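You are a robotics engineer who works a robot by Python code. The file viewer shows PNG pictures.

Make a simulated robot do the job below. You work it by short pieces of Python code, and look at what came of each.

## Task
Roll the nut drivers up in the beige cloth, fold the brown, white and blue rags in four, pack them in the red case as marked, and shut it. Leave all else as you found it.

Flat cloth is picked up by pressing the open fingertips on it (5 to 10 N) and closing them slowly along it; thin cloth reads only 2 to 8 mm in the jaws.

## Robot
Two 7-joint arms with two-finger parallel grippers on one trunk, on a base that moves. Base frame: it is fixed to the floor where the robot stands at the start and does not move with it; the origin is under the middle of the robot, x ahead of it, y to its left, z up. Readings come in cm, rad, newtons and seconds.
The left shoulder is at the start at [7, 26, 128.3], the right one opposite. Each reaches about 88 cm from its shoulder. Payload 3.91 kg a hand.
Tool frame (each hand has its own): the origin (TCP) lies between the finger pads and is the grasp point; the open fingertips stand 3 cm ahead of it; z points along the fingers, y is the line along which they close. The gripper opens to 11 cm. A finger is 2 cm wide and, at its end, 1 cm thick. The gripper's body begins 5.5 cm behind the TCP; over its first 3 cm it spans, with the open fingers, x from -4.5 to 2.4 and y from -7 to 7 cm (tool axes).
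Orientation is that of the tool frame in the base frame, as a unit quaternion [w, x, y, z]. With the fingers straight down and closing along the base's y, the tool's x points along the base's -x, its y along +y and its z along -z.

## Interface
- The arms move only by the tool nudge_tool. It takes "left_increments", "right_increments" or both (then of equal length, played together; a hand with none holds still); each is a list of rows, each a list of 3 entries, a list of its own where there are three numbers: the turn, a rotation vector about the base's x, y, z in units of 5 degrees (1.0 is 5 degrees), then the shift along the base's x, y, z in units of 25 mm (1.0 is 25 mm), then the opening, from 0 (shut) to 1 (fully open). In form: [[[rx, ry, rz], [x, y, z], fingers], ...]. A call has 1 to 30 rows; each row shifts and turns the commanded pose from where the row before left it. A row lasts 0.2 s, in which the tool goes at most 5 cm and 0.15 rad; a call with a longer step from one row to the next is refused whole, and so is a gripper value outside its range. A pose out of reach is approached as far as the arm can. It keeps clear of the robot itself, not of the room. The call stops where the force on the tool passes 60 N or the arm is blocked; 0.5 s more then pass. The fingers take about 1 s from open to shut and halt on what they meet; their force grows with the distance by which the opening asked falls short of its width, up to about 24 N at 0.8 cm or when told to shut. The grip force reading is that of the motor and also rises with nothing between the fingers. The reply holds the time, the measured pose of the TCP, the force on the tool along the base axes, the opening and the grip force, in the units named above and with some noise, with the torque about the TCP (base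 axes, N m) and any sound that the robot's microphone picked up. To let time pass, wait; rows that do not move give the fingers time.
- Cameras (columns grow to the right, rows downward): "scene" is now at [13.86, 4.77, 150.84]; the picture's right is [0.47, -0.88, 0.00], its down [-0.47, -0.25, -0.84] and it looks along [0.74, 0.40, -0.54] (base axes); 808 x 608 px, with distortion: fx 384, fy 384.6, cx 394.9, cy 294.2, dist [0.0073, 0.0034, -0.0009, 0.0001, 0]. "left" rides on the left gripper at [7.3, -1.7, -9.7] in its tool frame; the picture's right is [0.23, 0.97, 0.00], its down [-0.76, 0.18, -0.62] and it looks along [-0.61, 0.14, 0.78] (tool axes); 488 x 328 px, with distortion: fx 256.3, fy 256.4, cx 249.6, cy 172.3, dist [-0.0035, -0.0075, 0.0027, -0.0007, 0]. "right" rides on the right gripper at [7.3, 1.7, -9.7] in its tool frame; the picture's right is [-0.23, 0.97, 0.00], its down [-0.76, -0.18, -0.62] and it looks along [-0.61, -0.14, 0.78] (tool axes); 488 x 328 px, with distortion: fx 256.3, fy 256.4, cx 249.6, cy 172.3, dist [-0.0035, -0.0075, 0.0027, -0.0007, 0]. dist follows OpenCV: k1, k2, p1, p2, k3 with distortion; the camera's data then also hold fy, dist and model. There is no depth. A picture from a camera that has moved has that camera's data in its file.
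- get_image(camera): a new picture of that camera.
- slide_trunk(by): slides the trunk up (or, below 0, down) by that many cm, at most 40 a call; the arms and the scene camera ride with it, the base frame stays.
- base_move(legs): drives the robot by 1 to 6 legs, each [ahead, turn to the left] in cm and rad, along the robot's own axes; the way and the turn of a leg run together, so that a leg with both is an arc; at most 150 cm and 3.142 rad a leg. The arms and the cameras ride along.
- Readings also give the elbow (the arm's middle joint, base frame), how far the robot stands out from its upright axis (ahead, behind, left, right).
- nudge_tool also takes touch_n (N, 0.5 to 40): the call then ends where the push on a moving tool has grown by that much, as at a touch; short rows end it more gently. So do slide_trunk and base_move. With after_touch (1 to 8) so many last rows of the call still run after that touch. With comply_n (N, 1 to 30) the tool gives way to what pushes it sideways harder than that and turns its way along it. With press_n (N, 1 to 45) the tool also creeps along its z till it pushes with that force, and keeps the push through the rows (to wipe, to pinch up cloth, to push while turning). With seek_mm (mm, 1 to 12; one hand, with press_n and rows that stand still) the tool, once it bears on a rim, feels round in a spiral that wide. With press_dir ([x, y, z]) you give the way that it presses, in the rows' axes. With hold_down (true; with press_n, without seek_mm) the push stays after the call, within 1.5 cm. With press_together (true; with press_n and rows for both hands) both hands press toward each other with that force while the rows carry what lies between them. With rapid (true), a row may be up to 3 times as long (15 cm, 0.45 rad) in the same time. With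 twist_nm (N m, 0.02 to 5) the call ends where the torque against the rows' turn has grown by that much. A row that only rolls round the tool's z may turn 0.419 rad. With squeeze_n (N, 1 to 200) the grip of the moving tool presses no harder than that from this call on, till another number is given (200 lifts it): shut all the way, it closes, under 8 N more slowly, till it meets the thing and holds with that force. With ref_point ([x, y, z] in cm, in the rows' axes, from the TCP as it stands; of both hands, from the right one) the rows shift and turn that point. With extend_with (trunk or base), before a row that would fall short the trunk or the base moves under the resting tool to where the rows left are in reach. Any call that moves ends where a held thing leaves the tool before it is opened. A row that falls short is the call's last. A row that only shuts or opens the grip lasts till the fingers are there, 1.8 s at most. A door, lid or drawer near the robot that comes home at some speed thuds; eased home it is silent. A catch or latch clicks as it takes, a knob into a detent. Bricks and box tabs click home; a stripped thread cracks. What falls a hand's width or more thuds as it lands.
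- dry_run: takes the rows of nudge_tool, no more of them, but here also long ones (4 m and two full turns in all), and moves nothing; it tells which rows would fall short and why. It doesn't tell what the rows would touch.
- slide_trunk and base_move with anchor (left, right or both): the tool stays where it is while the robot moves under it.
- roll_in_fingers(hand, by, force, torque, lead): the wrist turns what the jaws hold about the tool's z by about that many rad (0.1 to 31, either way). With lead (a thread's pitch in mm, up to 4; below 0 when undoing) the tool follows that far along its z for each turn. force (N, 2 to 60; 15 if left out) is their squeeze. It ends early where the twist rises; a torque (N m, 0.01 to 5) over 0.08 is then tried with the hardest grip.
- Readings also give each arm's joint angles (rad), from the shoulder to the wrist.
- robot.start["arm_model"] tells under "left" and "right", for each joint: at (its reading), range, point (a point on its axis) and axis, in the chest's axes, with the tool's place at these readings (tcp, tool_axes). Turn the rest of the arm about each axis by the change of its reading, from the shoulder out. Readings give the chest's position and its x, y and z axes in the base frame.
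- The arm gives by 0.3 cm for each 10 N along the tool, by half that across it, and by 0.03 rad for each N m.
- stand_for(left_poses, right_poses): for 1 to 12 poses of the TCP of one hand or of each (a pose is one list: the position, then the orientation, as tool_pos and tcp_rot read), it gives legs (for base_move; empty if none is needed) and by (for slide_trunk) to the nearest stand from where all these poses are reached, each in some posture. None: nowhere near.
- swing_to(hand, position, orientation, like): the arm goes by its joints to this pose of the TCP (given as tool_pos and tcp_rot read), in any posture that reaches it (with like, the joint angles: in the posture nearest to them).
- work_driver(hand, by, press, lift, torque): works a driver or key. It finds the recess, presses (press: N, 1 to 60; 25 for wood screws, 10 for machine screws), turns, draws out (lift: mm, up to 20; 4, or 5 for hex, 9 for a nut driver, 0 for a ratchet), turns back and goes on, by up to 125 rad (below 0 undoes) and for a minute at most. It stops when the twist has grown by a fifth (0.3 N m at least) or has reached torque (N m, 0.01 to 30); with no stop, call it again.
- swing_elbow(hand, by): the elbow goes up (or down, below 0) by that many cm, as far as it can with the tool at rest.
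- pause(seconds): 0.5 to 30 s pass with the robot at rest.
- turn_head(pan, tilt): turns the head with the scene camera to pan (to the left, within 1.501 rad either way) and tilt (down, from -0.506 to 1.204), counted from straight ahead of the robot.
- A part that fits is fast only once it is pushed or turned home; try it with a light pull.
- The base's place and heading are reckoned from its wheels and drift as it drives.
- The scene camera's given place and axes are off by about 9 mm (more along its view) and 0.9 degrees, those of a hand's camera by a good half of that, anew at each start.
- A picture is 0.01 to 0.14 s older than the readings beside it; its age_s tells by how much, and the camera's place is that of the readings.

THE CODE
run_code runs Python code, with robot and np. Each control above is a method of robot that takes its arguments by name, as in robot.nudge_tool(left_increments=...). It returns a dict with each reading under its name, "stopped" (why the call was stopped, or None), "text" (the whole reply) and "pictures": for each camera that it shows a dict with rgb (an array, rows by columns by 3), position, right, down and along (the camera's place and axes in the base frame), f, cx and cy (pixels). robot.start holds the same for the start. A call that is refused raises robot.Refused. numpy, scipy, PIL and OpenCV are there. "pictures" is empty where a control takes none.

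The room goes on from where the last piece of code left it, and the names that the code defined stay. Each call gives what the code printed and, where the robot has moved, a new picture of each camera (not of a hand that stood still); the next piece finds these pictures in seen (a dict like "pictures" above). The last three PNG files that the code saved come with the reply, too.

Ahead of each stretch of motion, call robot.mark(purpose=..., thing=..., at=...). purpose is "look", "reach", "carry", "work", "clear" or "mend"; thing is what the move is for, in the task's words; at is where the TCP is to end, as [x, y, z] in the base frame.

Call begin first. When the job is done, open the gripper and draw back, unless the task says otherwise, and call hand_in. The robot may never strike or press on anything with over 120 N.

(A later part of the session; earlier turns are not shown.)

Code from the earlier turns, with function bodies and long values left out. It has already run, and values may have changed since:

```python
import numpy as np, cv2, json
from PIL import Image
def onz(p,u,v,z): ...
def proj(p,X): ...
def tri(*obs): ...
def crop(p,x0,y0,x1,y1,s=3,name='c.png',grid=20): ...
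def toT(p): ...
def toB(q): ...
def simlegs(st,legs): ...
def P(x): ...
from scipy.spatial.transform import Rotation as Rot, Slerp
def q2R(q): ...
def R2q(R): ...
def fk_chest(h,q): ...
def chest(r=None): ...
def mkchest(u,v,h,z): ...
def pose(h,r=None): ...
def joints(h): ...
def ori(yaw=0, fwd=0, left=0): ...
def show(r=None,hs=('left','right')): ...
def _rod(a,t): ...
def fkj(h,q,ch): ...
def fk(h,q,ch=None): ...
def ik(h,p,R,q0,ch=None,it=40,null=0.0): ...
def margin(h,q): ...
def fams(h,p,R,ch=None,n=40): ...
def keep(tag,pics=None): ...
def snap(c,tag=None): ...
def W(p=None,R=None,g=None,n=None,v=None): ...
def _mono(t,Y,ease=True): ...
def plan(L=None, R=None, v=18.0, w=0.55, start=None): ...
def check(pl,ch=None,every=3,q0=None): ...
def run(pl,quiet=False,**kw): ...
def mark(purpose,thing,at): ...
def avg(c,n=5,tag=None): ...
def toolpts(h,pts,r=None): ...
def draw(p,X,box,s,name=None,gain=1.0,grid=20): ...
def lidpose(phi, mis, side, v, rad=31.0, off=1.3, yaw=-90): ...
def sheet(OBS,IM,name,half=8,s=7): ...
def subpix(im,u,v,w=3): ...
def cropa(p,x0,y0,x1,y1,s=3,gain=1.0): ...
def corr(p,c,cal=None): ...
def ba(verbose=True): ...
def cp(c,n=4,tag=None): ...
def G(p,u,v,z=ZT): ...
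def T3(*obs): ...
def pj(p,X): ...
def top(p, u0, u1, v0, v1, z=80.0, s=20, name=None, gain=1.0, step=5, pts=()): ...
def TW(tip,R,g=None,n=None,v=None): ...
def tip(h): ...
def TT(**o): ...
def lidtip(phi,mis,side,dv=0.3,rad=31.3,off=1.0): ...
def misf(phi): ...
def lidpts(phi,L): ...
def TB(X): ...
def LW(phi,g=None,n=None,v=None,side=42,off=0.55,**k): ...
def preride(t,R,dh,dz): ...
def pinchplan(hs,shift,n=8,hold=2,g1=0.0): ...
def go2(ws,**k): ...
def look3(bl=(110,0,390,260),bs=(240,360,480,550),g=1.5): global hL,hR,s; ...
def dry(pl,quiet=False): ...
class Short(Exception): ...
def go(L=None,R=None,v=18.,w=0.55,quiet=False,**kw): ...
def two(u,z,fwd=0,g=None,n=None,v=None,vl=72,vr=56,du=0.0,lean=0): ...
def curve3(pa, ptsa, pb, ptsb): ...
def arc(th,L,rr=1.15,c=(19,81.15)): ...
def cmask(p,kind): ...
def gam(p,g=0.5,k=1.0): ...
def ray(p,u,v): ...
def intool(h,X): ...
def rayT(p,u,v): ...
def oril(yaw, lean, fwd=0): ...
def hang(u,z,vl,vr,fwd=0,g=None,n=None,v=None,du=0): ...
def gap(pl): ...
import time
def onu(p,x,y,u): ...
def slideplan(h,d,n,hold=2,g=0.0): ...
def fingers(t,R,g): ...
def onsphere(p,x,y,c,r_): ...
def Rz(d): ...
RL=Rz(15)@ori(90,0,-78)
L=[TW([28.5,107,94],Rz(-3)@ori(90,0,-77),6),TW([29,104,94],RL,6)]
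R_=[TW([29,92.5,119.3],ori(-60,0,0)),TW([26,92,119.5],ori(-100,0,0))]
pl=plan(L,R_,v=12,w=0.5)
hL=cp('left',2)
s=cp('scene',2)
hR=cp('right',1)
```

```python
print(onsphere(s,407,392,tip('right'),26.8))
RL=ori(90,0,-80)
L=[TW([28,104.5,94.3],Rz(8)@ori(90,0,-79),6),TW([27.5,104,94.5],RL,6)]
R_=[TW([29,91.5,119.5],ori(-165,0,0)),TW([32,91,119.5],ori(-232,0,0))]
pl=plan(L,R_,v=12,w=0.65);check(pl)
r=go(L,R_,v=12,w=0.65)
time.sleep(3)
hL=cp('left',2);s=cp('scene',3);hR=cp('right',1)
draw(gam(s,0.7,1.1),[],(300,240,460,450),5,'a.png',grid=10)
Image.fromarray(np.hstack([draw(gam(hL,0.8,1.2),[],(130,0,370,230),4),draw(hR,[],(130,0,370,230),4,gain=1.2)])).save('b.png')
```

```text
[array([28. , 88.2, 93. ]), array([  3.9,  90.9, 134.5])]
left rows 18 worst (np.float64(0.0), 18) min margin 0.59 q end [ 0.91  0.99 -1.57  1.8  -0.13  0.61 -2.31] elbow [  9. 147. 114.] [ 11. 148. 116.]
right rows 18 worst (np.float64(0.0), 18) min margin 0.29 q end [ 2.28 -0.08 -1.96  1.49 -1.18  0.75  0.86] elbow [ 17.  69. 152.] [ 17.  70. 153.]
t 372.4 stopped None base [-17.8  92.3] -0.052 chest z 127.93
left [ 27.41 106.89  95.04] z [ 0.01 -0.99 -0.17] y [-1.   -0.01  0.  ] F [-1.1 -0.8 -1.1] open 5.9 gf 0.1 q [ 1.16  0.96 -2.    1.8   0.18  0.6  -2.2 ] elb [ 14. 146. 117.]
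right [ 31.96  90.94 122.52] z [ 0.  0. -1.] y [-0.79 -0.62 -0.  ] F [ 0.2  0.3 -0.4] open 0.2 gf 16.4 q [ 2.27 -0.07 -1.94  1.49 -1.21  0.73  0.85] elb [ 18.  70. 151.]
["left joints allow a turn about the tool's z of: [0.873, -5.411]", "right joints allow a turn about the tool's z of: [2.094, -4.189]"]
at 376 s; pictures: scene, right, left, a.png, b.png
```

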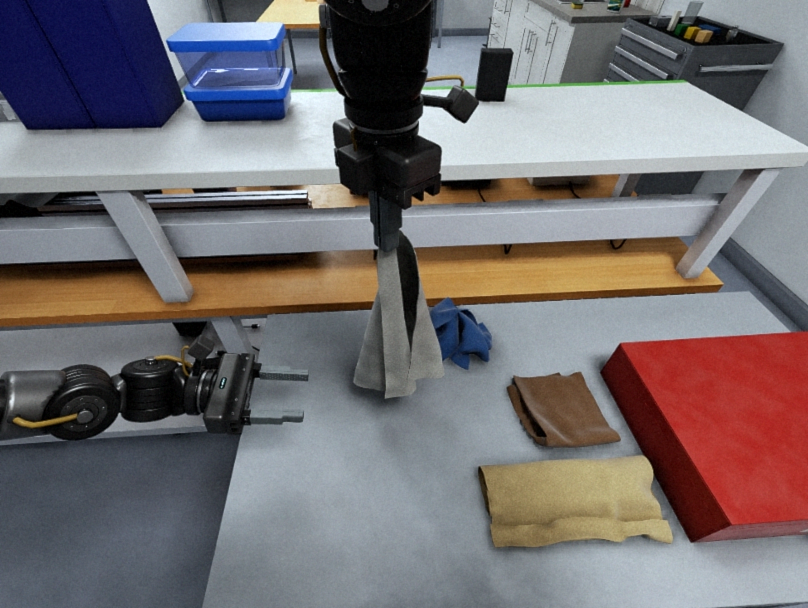

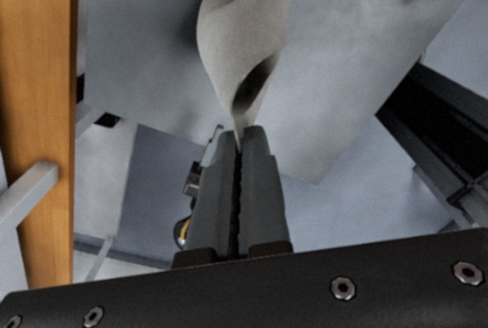

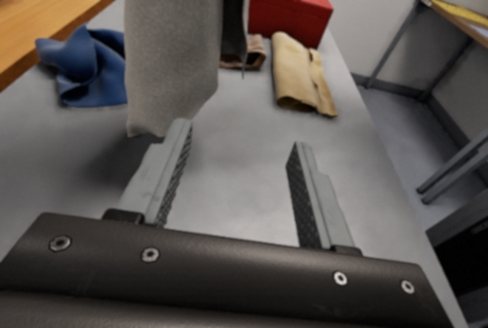

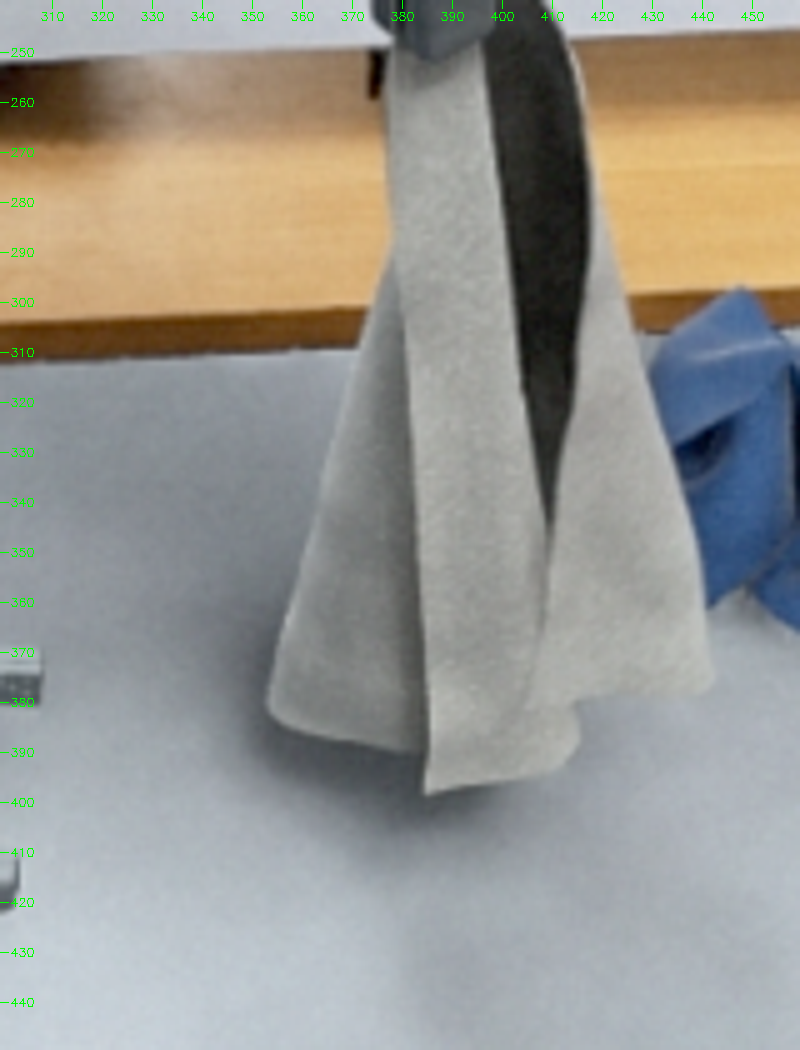

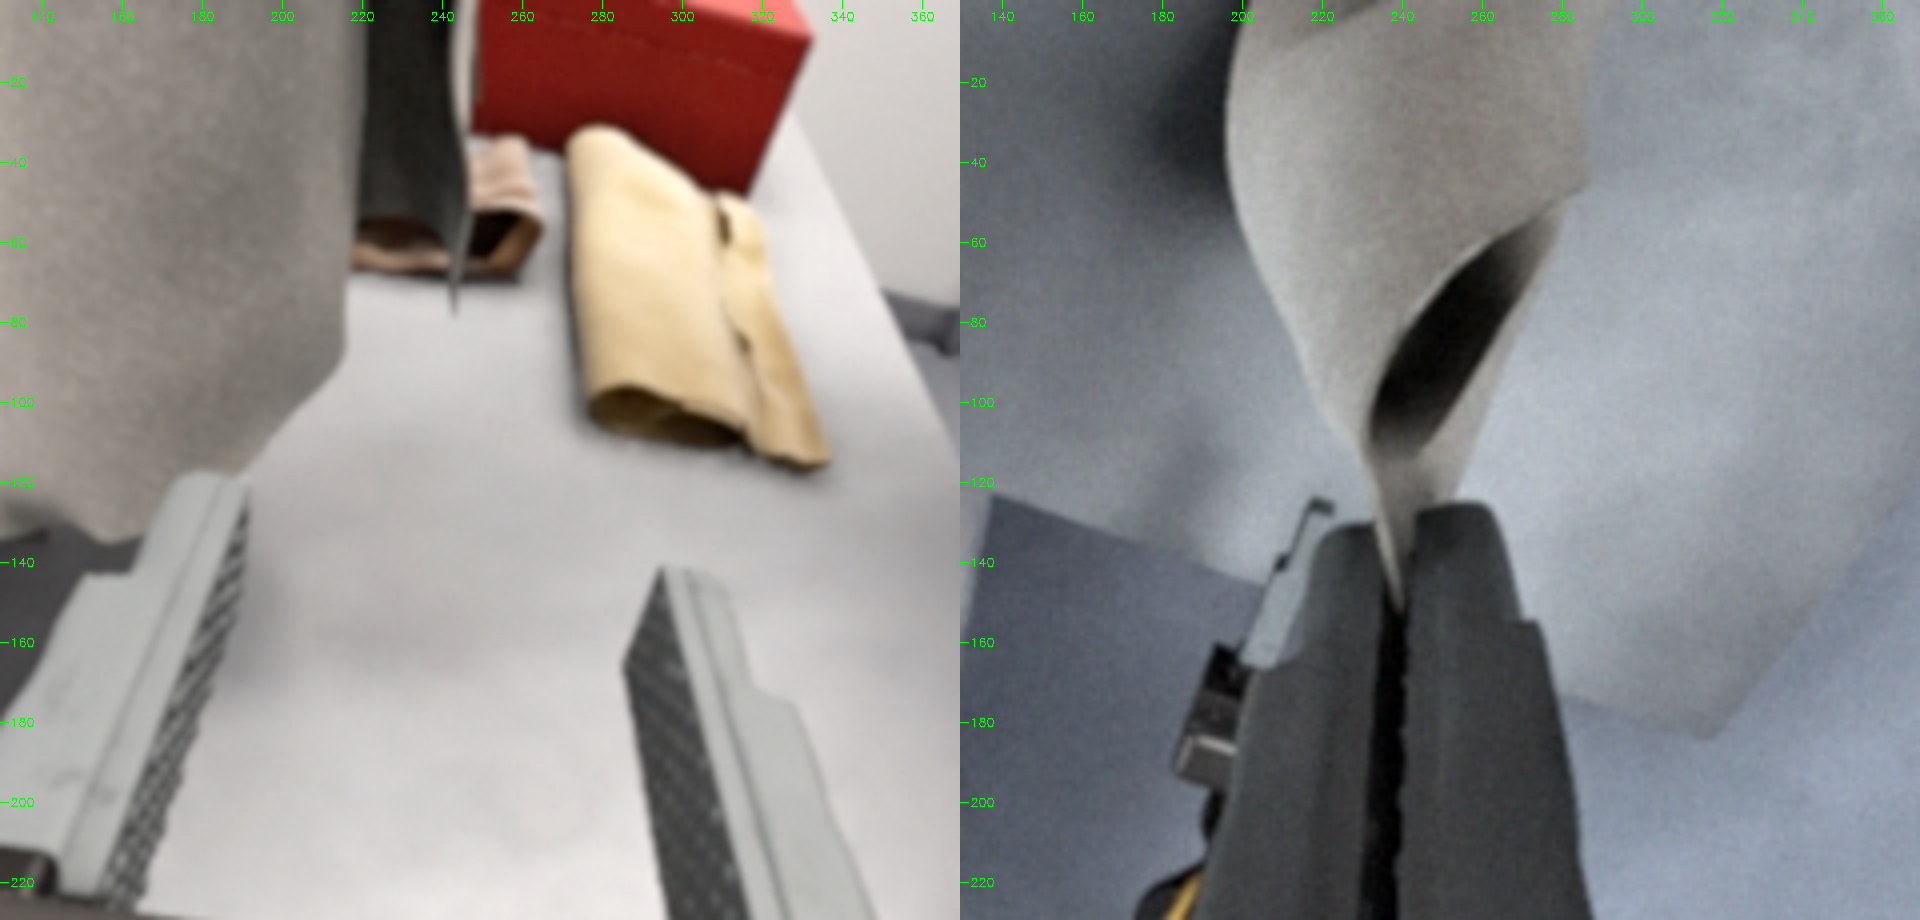

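```python
hL=cp('left',8);s=cp('scene',8)
draw(gam(hL,0.7,1.3),[],(205,0,275,90),11,'b.png',grid=10)
draw(s,[],(370,330,450,410),12,'a.png',1.3,grid=10)
print(T3((s,385,398),(hL,243,78)))
for px in [(405,381),(414,380),(442,377),(415,388)]: print(px,onsphere(s,*px,tip('right')+[0,0,2],28.6)[0], pj(hL,onsphere(s,*px,tip('right')+[0,0,2],28.6)[0]).round(0))
```

```text
(array([27.72, 91.74, 92.04]), [0.07, 0.07])
(405, 381) [29.9 88.4 93.1] [[227.  48.]]
(414, 380) [30.  86.9 93.3] [[228.  40.]]
(442, 377) [29.7 82.5 94.3] [[236.  17.]]
(415, 388) [28.4 86.9 93.4] [[243.  43.]]
at 376 s; pictures: b.png, a.png
```

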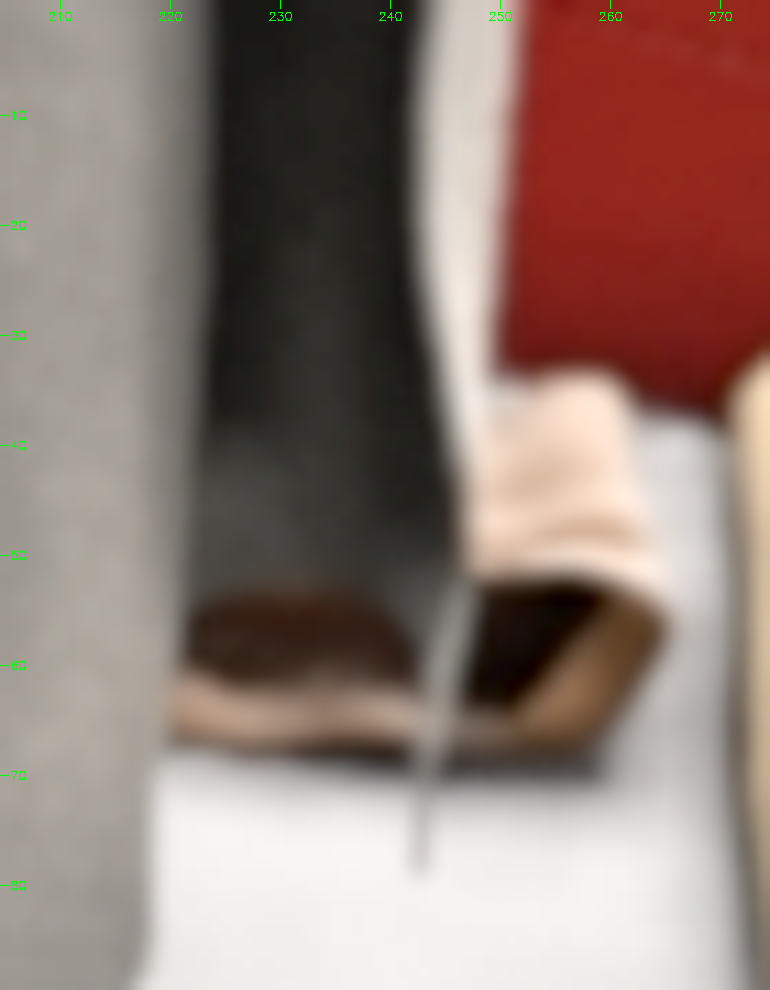

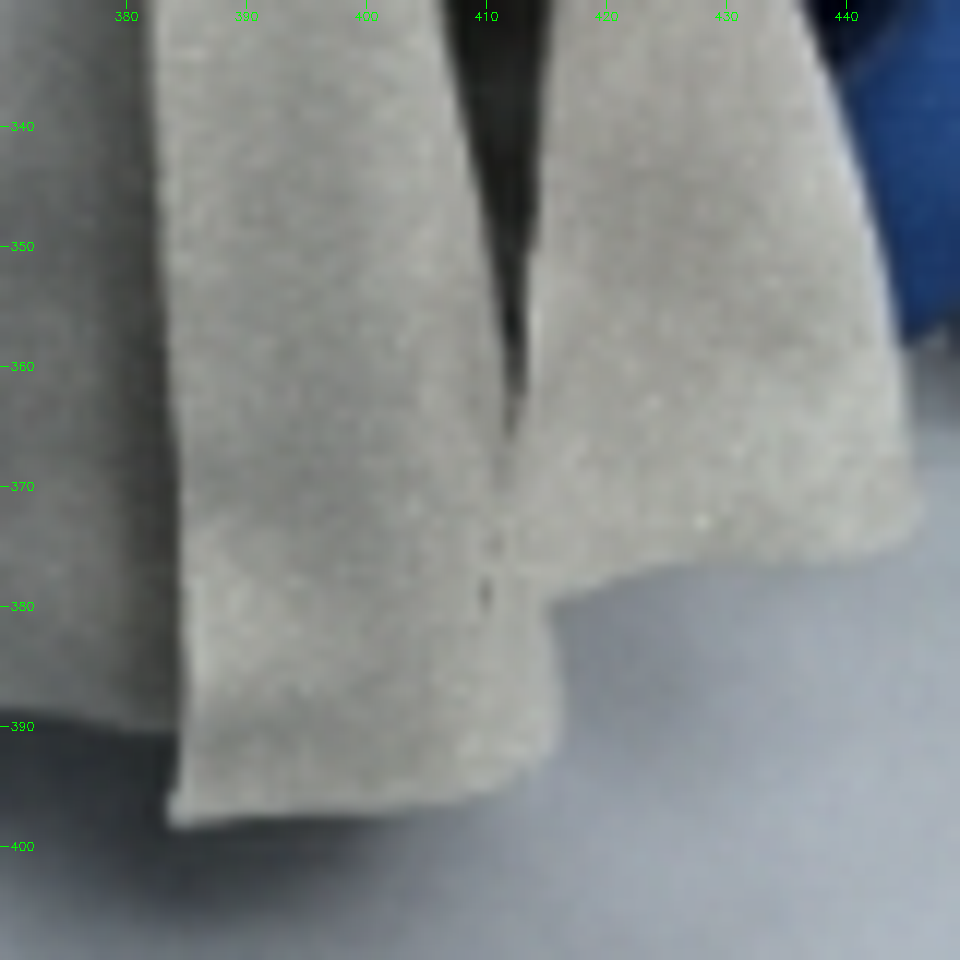

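```python
RL=ori(90,0,-87)
mark('reach','white rag',[27.85,92.9,93.2])
r=go([TW([27.7,93.0,93.2],RL,2.8)],None,v=12,w=0.5)
hL=cp('left',3);s=cp('scene',3)
draw(s,[],(340,340,450,420),8,'a.png',1.2,10)
draw(gam(hL,0.7,1.2),[],(170,20,330,190),5,'b.png',grid=10)
```

```text
t 377.6 stopped None base [-17.8  92.3] -0.052 chest z 127.94
left [27.79 95.97 93.28] z [-0.   -1.   -0.05] y [-1.    0.   -0.01] F [-0.8 -0.9 -1.3] open 2.84 gf 0.1 q [ 1.02  0.7  -1.9   1.7   0.28  0.51 -2.19] elb [ 17. 139. 111.]
["left joints allow a turn about the tool's z of: [0.873, -5.585]"]
at 378 s; pictures: scene, left, a.png, b.png
```

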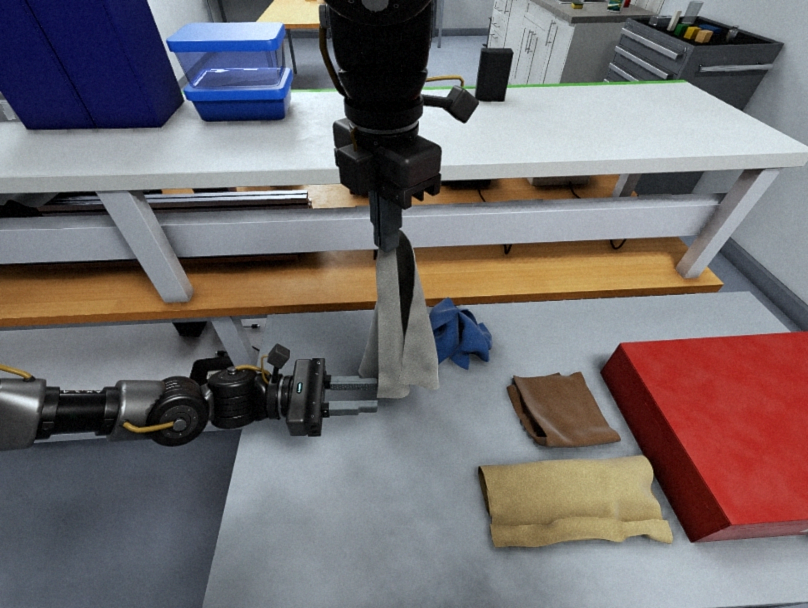

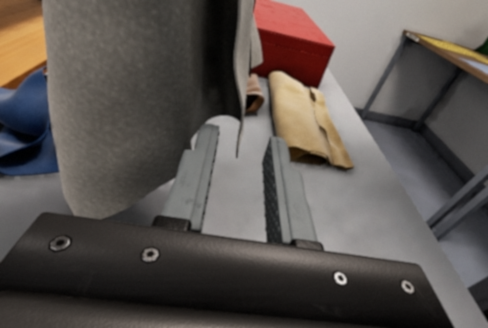

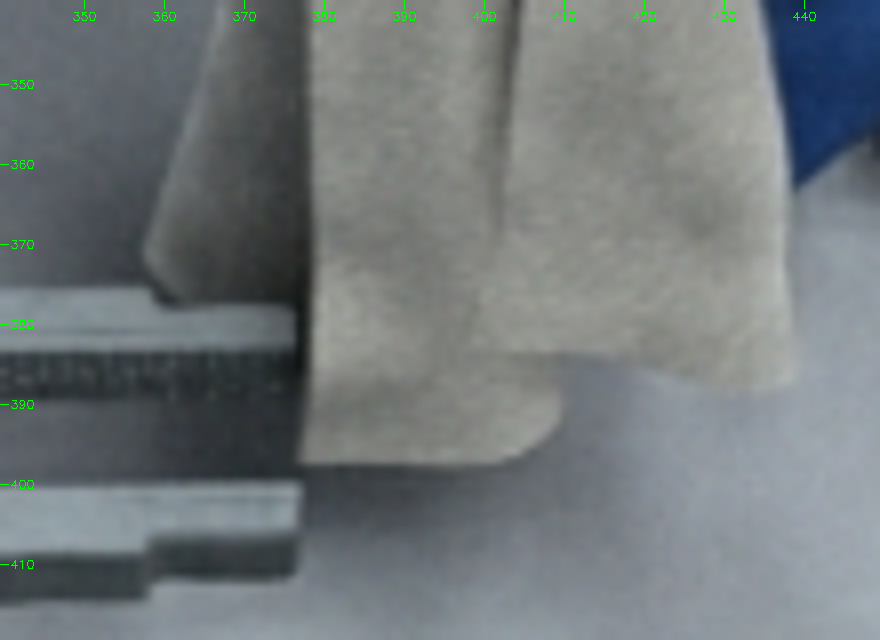

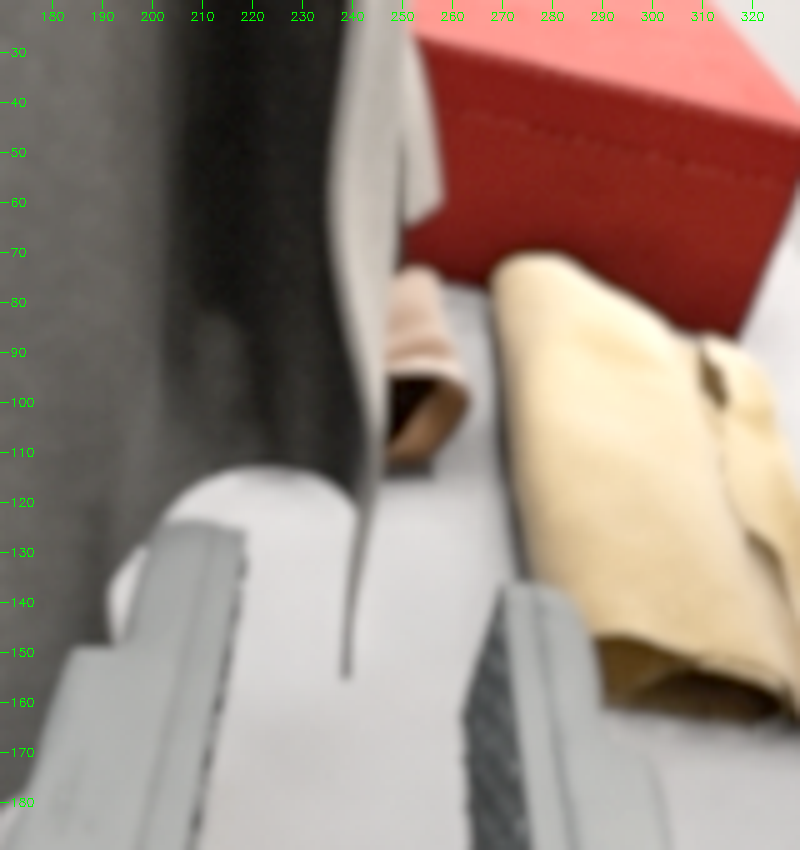

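```python
def flapx(p):
    im=cv2.GaussianBlur(p['rgb'].astype(float).mean(2),(0,0),0.8);row=im[360:376].mean(0);return 368+np.argmax(np.diff(row)[368:395])+0.5
xs=[]
for i in range(14):
    xs.append(flapx(cp('scene',1)));time.sleep(0.15)
print(xs)
hL=cp('left',3);s=cp('scene',3)
draw(s,[],(340,340,450,420),8,'a.png',1.2,10)
draw(gam(hL,0.7,1.2),[],(170,20,330,190),5,'b.png',grid=10)
```

```text
[np.float64(377.5), np.float64(378.5), np.float64(377.5), np.float64(377.5), np.float64(377.5), np.float64(377.5), np.float64(377.5), np.float64(377.5), np.float64(377.5), np.float64(377.5), np.float64(377.5), np.float64(377.5), np.float64(377.5), np.float64(377.5)]
at 378 s; pictures: a.png, b.png
```

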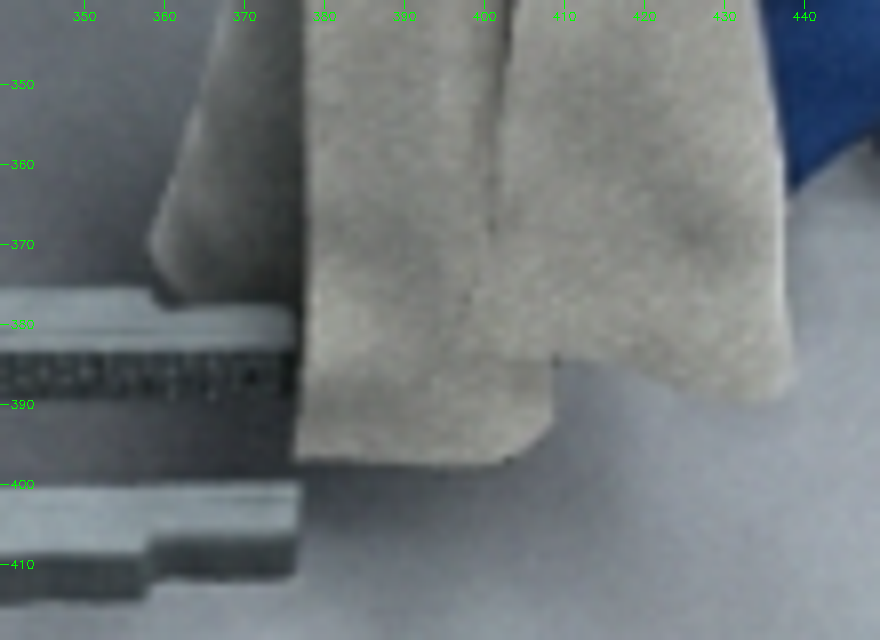

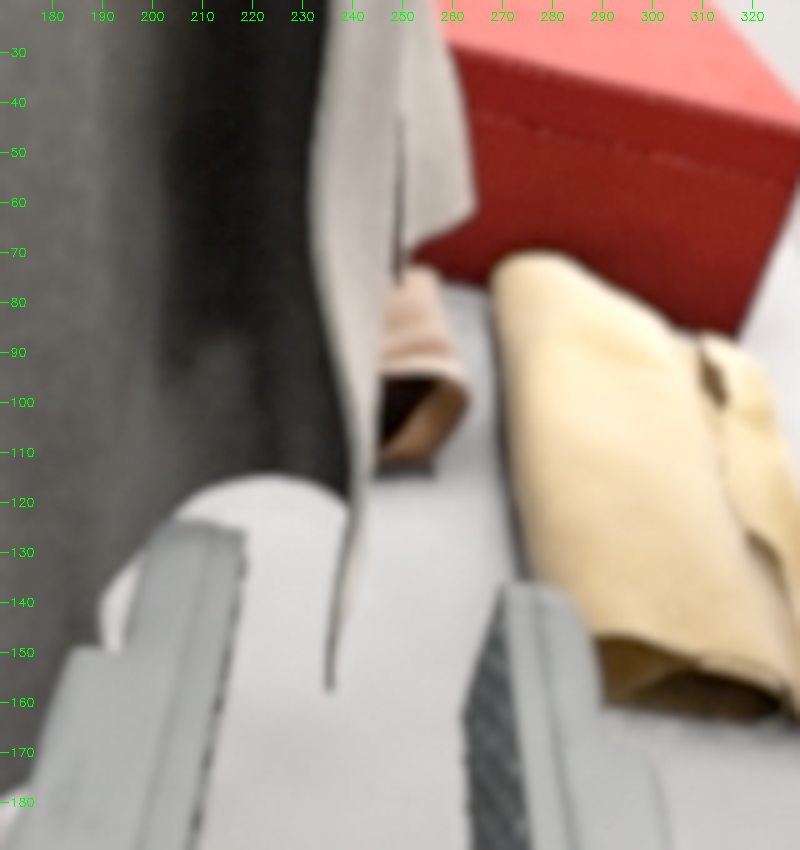

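```python
C,e=T3((s,376.5,397),(hL,235.5,157));print(C,e)
t1=np.array([C[0]+0.1,90.65,C[2]+1.0])
r=go([TW(t1,RL,2.0,n=2),TW(t1,RL,0,n=3),W(n=2)],None,v=10,w=0.5)
hL=cp('left',2);s=cp('scene',2)
draw(s,[],(340,340,450,420),8,'a.png',1.2,10)
draw(gam(hL,0.7,1.2),[],(170,20,330,190),5,'b.png',grid=10)
```

```text
[27.97 93.09 92.02] [0.06, 0.06]
t 380.7 stopped None base [-17.8  92.3] -0.052 chest z 127.93
left [27.98 93.67 93.2 ] z [ 0.   -1.   -0.05] y [-1. -0.  0.] F [-1.2 -0.8 -1.2] open 0.2 gf 24.5 q [ 1.01  0.65 -1.89  1.69  0.27  0.47 -2.18] elb [ 18. 137. 110.]
["left joints allow a turn about the tool's z of: [1.047, -5.585]"]
at 381 s; pictures: scene, left, a.png, b.png
```

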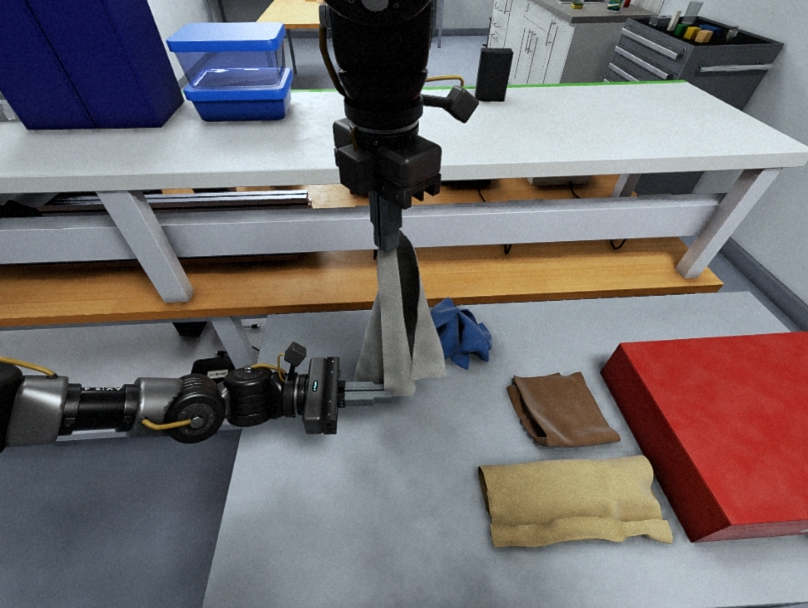

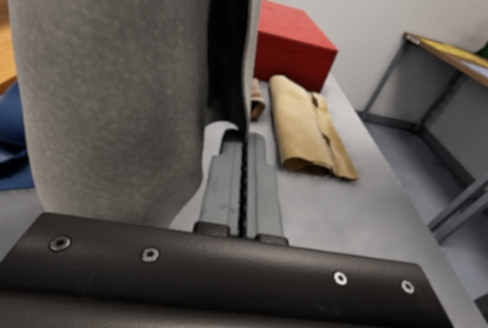

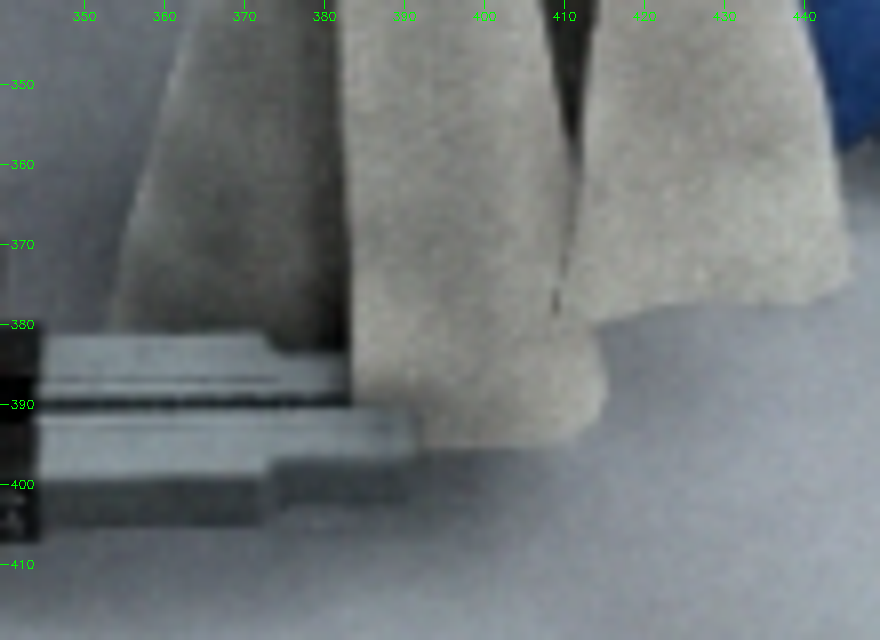

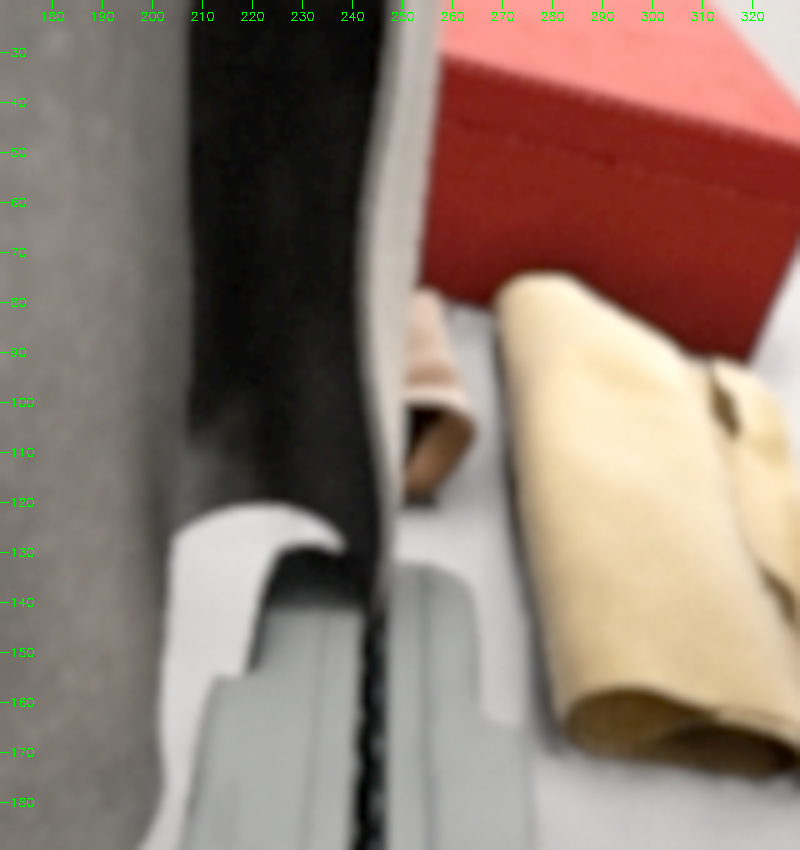

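```python
mark('work','white rag',[20.5,111,113])
L=[TW([27,101,97],ori(90,0,-62)),TW([24.5,108.5,104],ori(90,0,-30)),TW([21,111,110],ori(90,0,0))]
R_=[TW([29,87,116.5],ori(-250,0,25)),TW([25,85,113],ori(-265,0,55)),TW([21,84.8,110.3],ori(-270,0,80))]
pl=plan(L,R_,v=15,w=0.55);check(pl);print(gap(pl))
if gap(pl)[1:].max()<26.8:
    r=go(L,R_,v=15,w=0.55)
    time.sleep(1.5)
    hL=cp('left',1);s=cp('scene',2);hR=cp('right',1)
    draw(s,[],(190,330,490,500),4,'a.png',1.2,10)
```

```text
left rows 16 worst (np.float64(0.0), 16) min margin 0.09 q end [ 2.14  0.57 -1.84  2.42 -1.24  0.35 -1.25] elbow [ 14. 134. 110.] [ 20. 147. 145.]
right rows 16 worst (np.float64(0.0), 16) min margin 0.25 q end [ 1.12  0.97 -1.43  2.25 -0.27  0.28  1.15] elbow [  8.  35. 118.] [ 20.  70. 152.]
[26.8 26.1 25.2 24.5 24.2 24.1 24.1 24.2 24.5 24.8 25.1 25.2 25.2 25.3
 25.5 25.9 26.2]
t 385.2 stopped None base [-17.8  92.3] -0.052 chest z 128.07
left [ 21.03 110.87 113.02] z [ 0.01 -0.   -1.  ] y [-1.   -0.01 -0.01] F [ 0.8 -0.1 -0.6] open 0.2 gf 24.5 q [ 2.26  0.53 -2.03  2.42 -1.08  0.33 -1.25] elb [ 19. 133. 149.]
right [ 20.97  81.78 110.82] z [ 0.    0.98 -0.18] y [-1.  0. -0.] F [3.5 1.8 2.1] open 0.2 gf 16.8 q [ 1.24  0.98 -1.61  2.25 -0.17  0.28  1.15] elb [  9.  35. 120.]
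["left joints allow a turn about the tool's z of: [1.745, -4.189]", "right joints allow a turn about the tool's z of: [1.745, -4.014]"]
at 386 s; pictures: scene, right, left, a.png
```

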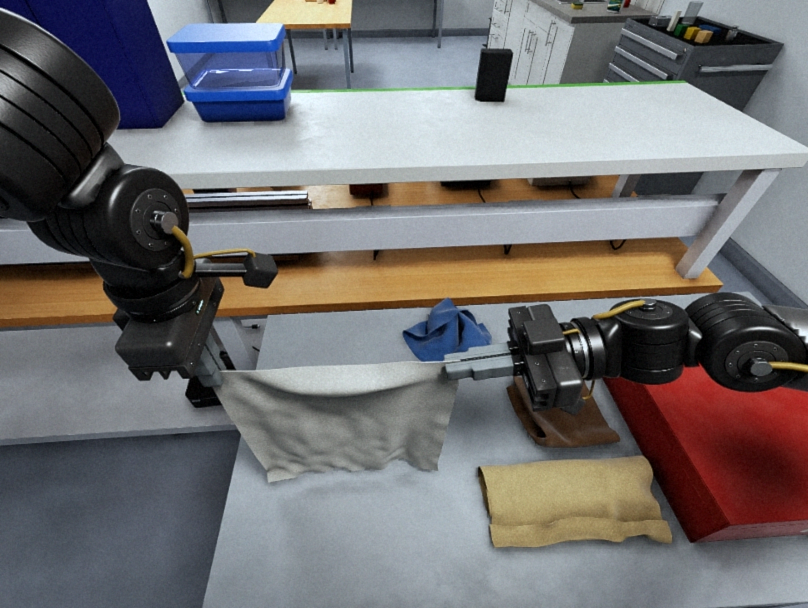

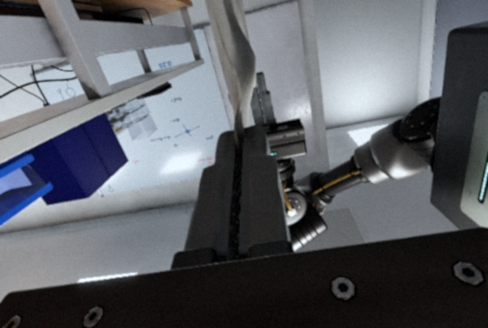

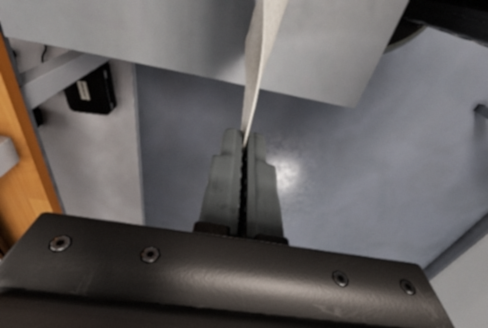

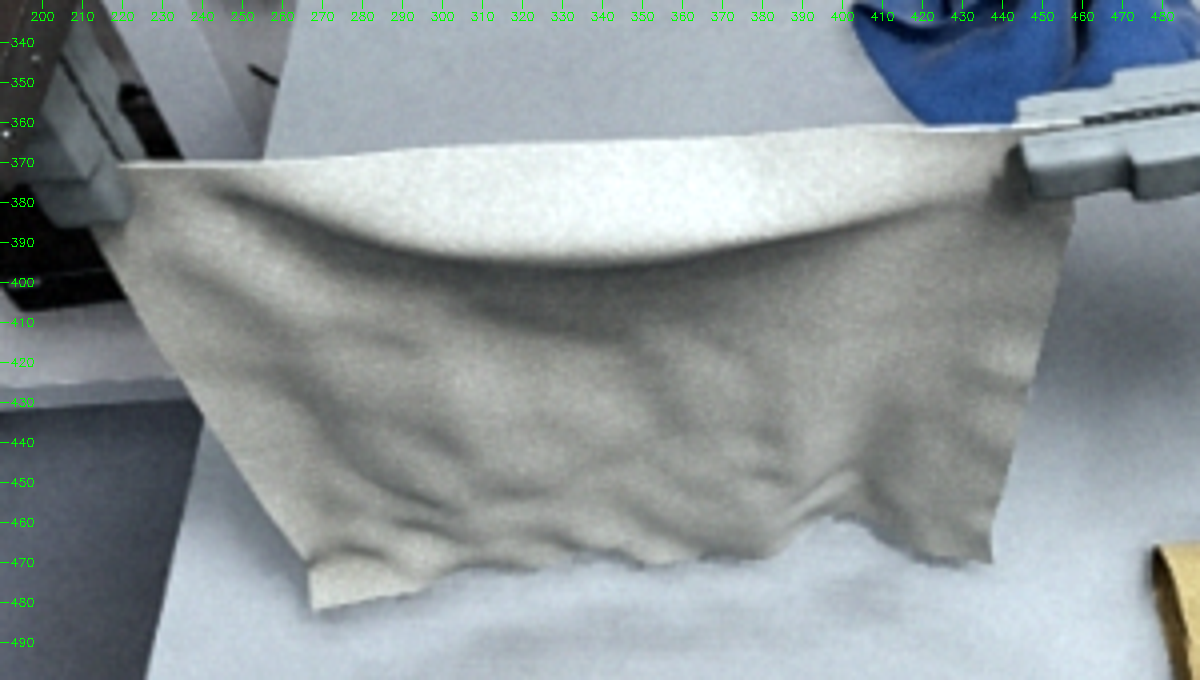

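```python
print([onu(s,*px,u).tolist() for px in [(268,481),(437,470),(340,467)] for u in (19,21)])
def Ry(d): return Rot.from_rotvec([0,np.radians(d),0]).as_matrix()
def hw(u,z,roll=0,lean=80,fl=0,n=None,v=None,vr=84.4,dz=0.3,Rr=None,du=0):
    return TW([u,111,z],ori(90,fl,0),None,n,v),TW([u+du,vr,z+dz],Ry(roll)@ori(-270,0,lean) if Rr is None else Rr,None,n,v)
def camlow(pl,h):
    o=pl[h];c=o['P']+o['R'].as_matrix()@np.array([8.3,1.7 if h=='right' else -1.7,-9.7]);w_=o['P']+o['R'].as_matrix()@np.array([0,0,-30.]);i=c[:,2].argmin();print('cam',c[i].round(1),'end',c[-1].round(1),'wrist',w_[-1].round(1))
ws=[hw(21.5,108.2,n=2),hw(24,106.6,n=2),hw(30,104.8,4,v=12),hw(39.3,94.2,12,78,v=11)]
pl=plan([w[0] for w in ws],[w[1] for w in ws],v=13,w=0.5);check(pl);camlow(pl,'right');dry(pl)
```

```text
[[19.0, 110.79, 83.24], [21.0, 112.47, 77.56], [19.0, 83.83, 84.25], [21.0, 83.13, 78.66], [19.0, 98.95, 87.5], [21.0, 99.59, 82.18]]
left rows 14 worst (np.float64(0.0), 14) min margin 0.1 q end [ 1.75  0.42 -2.07  1.59 -1.14  0.15 -1.92] elbow [ 19. 129. 133.] [ 27. 133. 148.]
right rows 14 worst (np.float64(0.0), 14) min margin 0.26 q end [ 1.08  0.54 -1.49  1.2  -0.46  0.85  0.97] elbow [  8.  35. 112.] [ 17.  48. 120.]
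cam [36.5 70.3 89.5] end [36.5 70.3 89.5] wrist [ 40.7  52.1 101.2]
DRY(x1): ['every row is in reach']
at 386 s; pictures: scene
```

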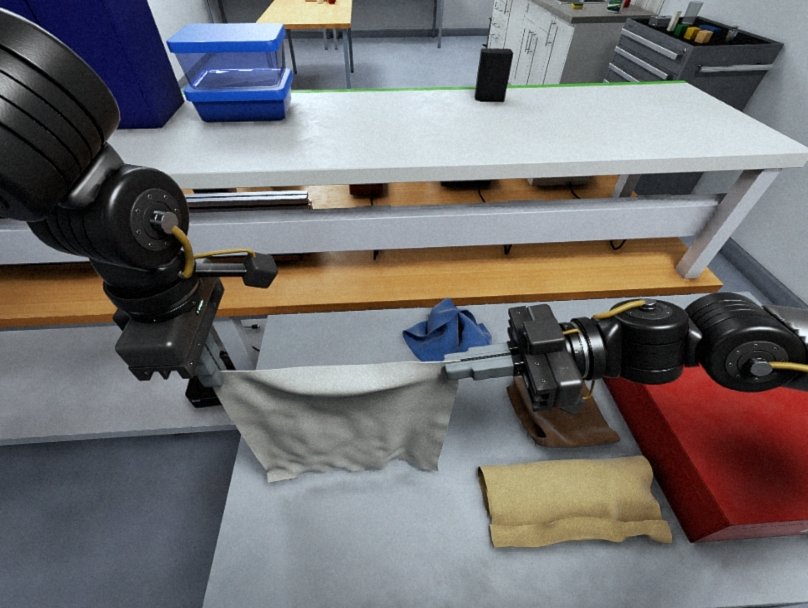

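```python
mark('work','white rag',[39.3,111,97.2])
r=go2(ws,v=13,w=0.5)
hL=cp('left',2);hR=cp('right',2);s=cp('scene',3)
top(s,12,45,75,120,80.3,24,'a.png',1.1)
```

```text
t 389.7 stopped None base [-17.8  92.3] -0.052 chest z 127.98
left [ 39.35 111.    97.22] z [-0. -0. -1.] y [-1.  0.  0.] F [ 0.5 -0.1 -0.4] open 0.2 gf 24.2 q [ 1.82  0.38 -2.2   1.61 -1.03  0.21 -1.88] elb [ 27. 128. 135.]
right [39.46 81.54 95.15] z [-0.05  0.98 -0.2 ] y [-0.98 -0.    0.21] F [3.3 1.7 1.7] open 0.2 gf 17.1 q [ 1.15  0.55 -1.68  1.23 -0.2   0.87  1.14] elb [ 18.  47. 114.]
["left joints allow a turn about the tool's z of: [1.222, -4.887]", "right joints allow a turn about the tool's z of: [2.618, -4.887]"]
at 390 s; pictures: scene, right, left, a.png
```

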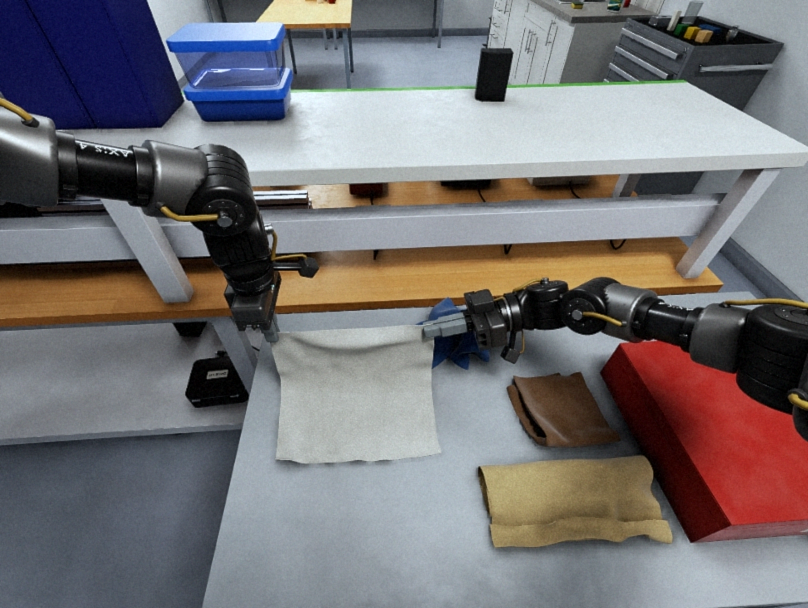

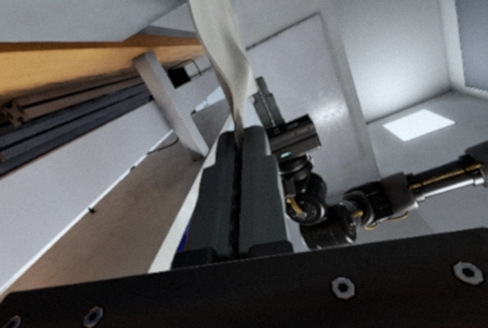

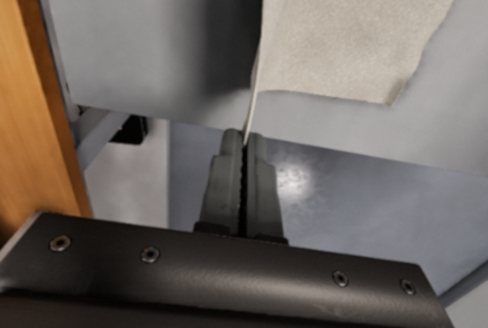

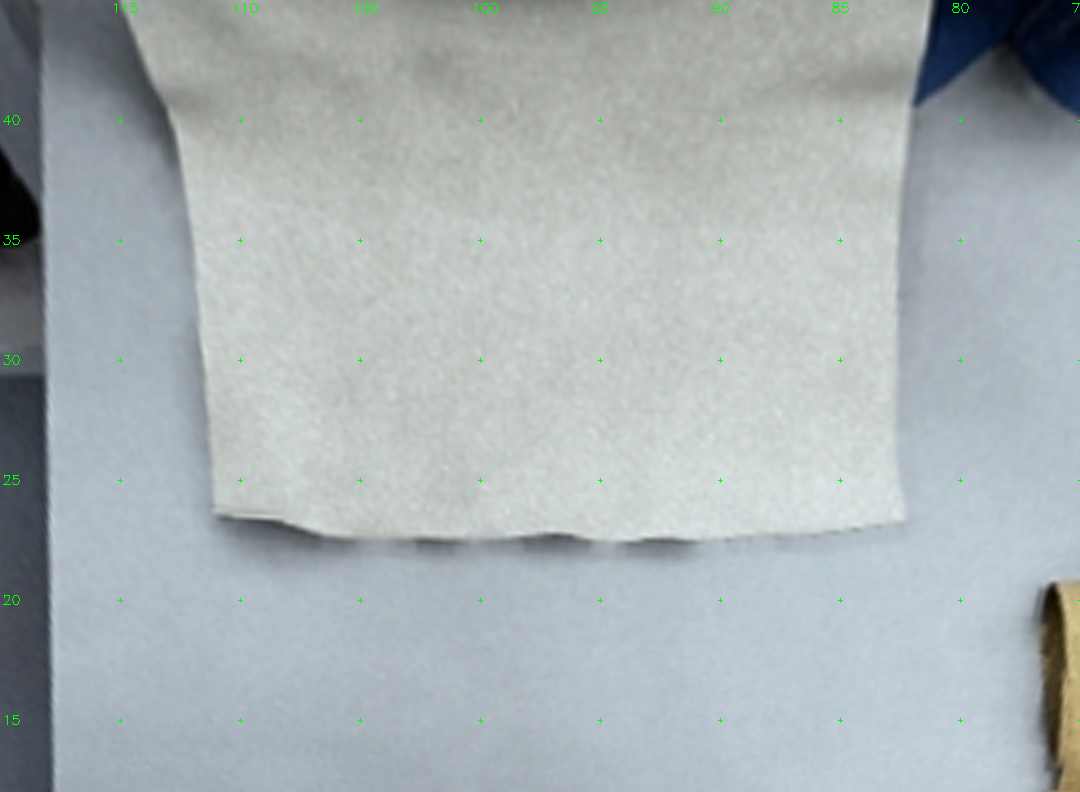

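```python
def Rx(d): return Rot.from_rotvec([np.radians(d),0,0]).as_matrix()
def Rr(phi,beta): return Rx(-beta)@Ry(-phi)@ori(-270,0,90)
L=[TW([33.5,110.8,92.7],ori(90)),TW([28.2,110.6,88],ori(90,5)),TW([25.7,110.5,83.6],ori(90,9)),TW([25.1,110.5,81.7],ori(90,10),n=3)]
R_=[TW([33.2,84.3,93],Rr(20,14)),TW([27.5,84.2,88.2],Rr(50,24)),TW([24.6,84.2,83.7],Rr(75,40)),TW([23.7,84.2,81.7],Rr(88,50),n=3)]
pl=plan(L,R_,v=9,w=0.55);check(pl);camlow(pl,'right');print(gap(pl))
mark('work','white rag',[24.6,110.5,84.7])
r=go(L,R_,v=9,w=0.55)
hL=cp('left',3);hR=cp('right',3);s=cp('scene',3)
top(s,12,45,75,120,80.5,24,'a.png',1.1)
Image.fromarray(np.hstack([draw(hL,[],(100,0,400,260),3,gain=1.2),draw(hR,[],(100,0,400,260),3,gain=1.2)])).save('b.png')
```

```text
left rows 20 worst (np.float64(0.0), 20) min margin 0.3 q end [ 1.38  0.5  -2.02  2.07 -1.16 -0.57 -1.56] elbow [ 25. 128. 120.] [ 27. 132. 134.]
right rows 20 worst (np.float64(0.0), 20) min margin 0.68 q end [ 1.04  0.63 -1.65  1.84 -0.67 -0.12 -0.64] elbow [ 12.  42. 111.] [ 18.  47. 114.]
cam [32.8 69.9 87.3] end [31.9 74.5 90.2] wrist [ 23.7  63.  107. ]
[26.5 26.5 26.5 26.5 26.5 26.5 26.5 26.5 26.5 26.5 26.4 26.4 26.4 26.4
 26.4 26.4 26.3 26.3 26.3 26.3 26.3]
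t 394.2 stopped None base [-17.8  92.3] -0.052 chest z 127.99
left [ 24.58 110.51  84.62] z [ 0.17  0.   -0.98] y [-0.98 -0.   -0.17] F [ 0.6 -0.1 -0.6] open 0.2 gf 24.0 q [ 1.48  0.44 -2.18  2.08 -1.02 -0.55 -1.53] elb [ 26. 130. 123.]
right [23.66 82.26 83.98] z [-0.    0.64 -0.77] y [-0.03 -0.77 -0.64] F [2.4 1.8 1.4] open 0.2 gf 16.4 q [ 1.33  0.55 -2.15  1.86 -0.29 -0.07 -0.5 ] elb [ 19.  47. 118.]
["left joints allow a turn about the tool's z of: [1.571, -4.538]", "right joints allow a turn about the tool's z of: [3.665, -2.618]"]
at 394 s; pictures: scene, right, left, a.png, b.png
```

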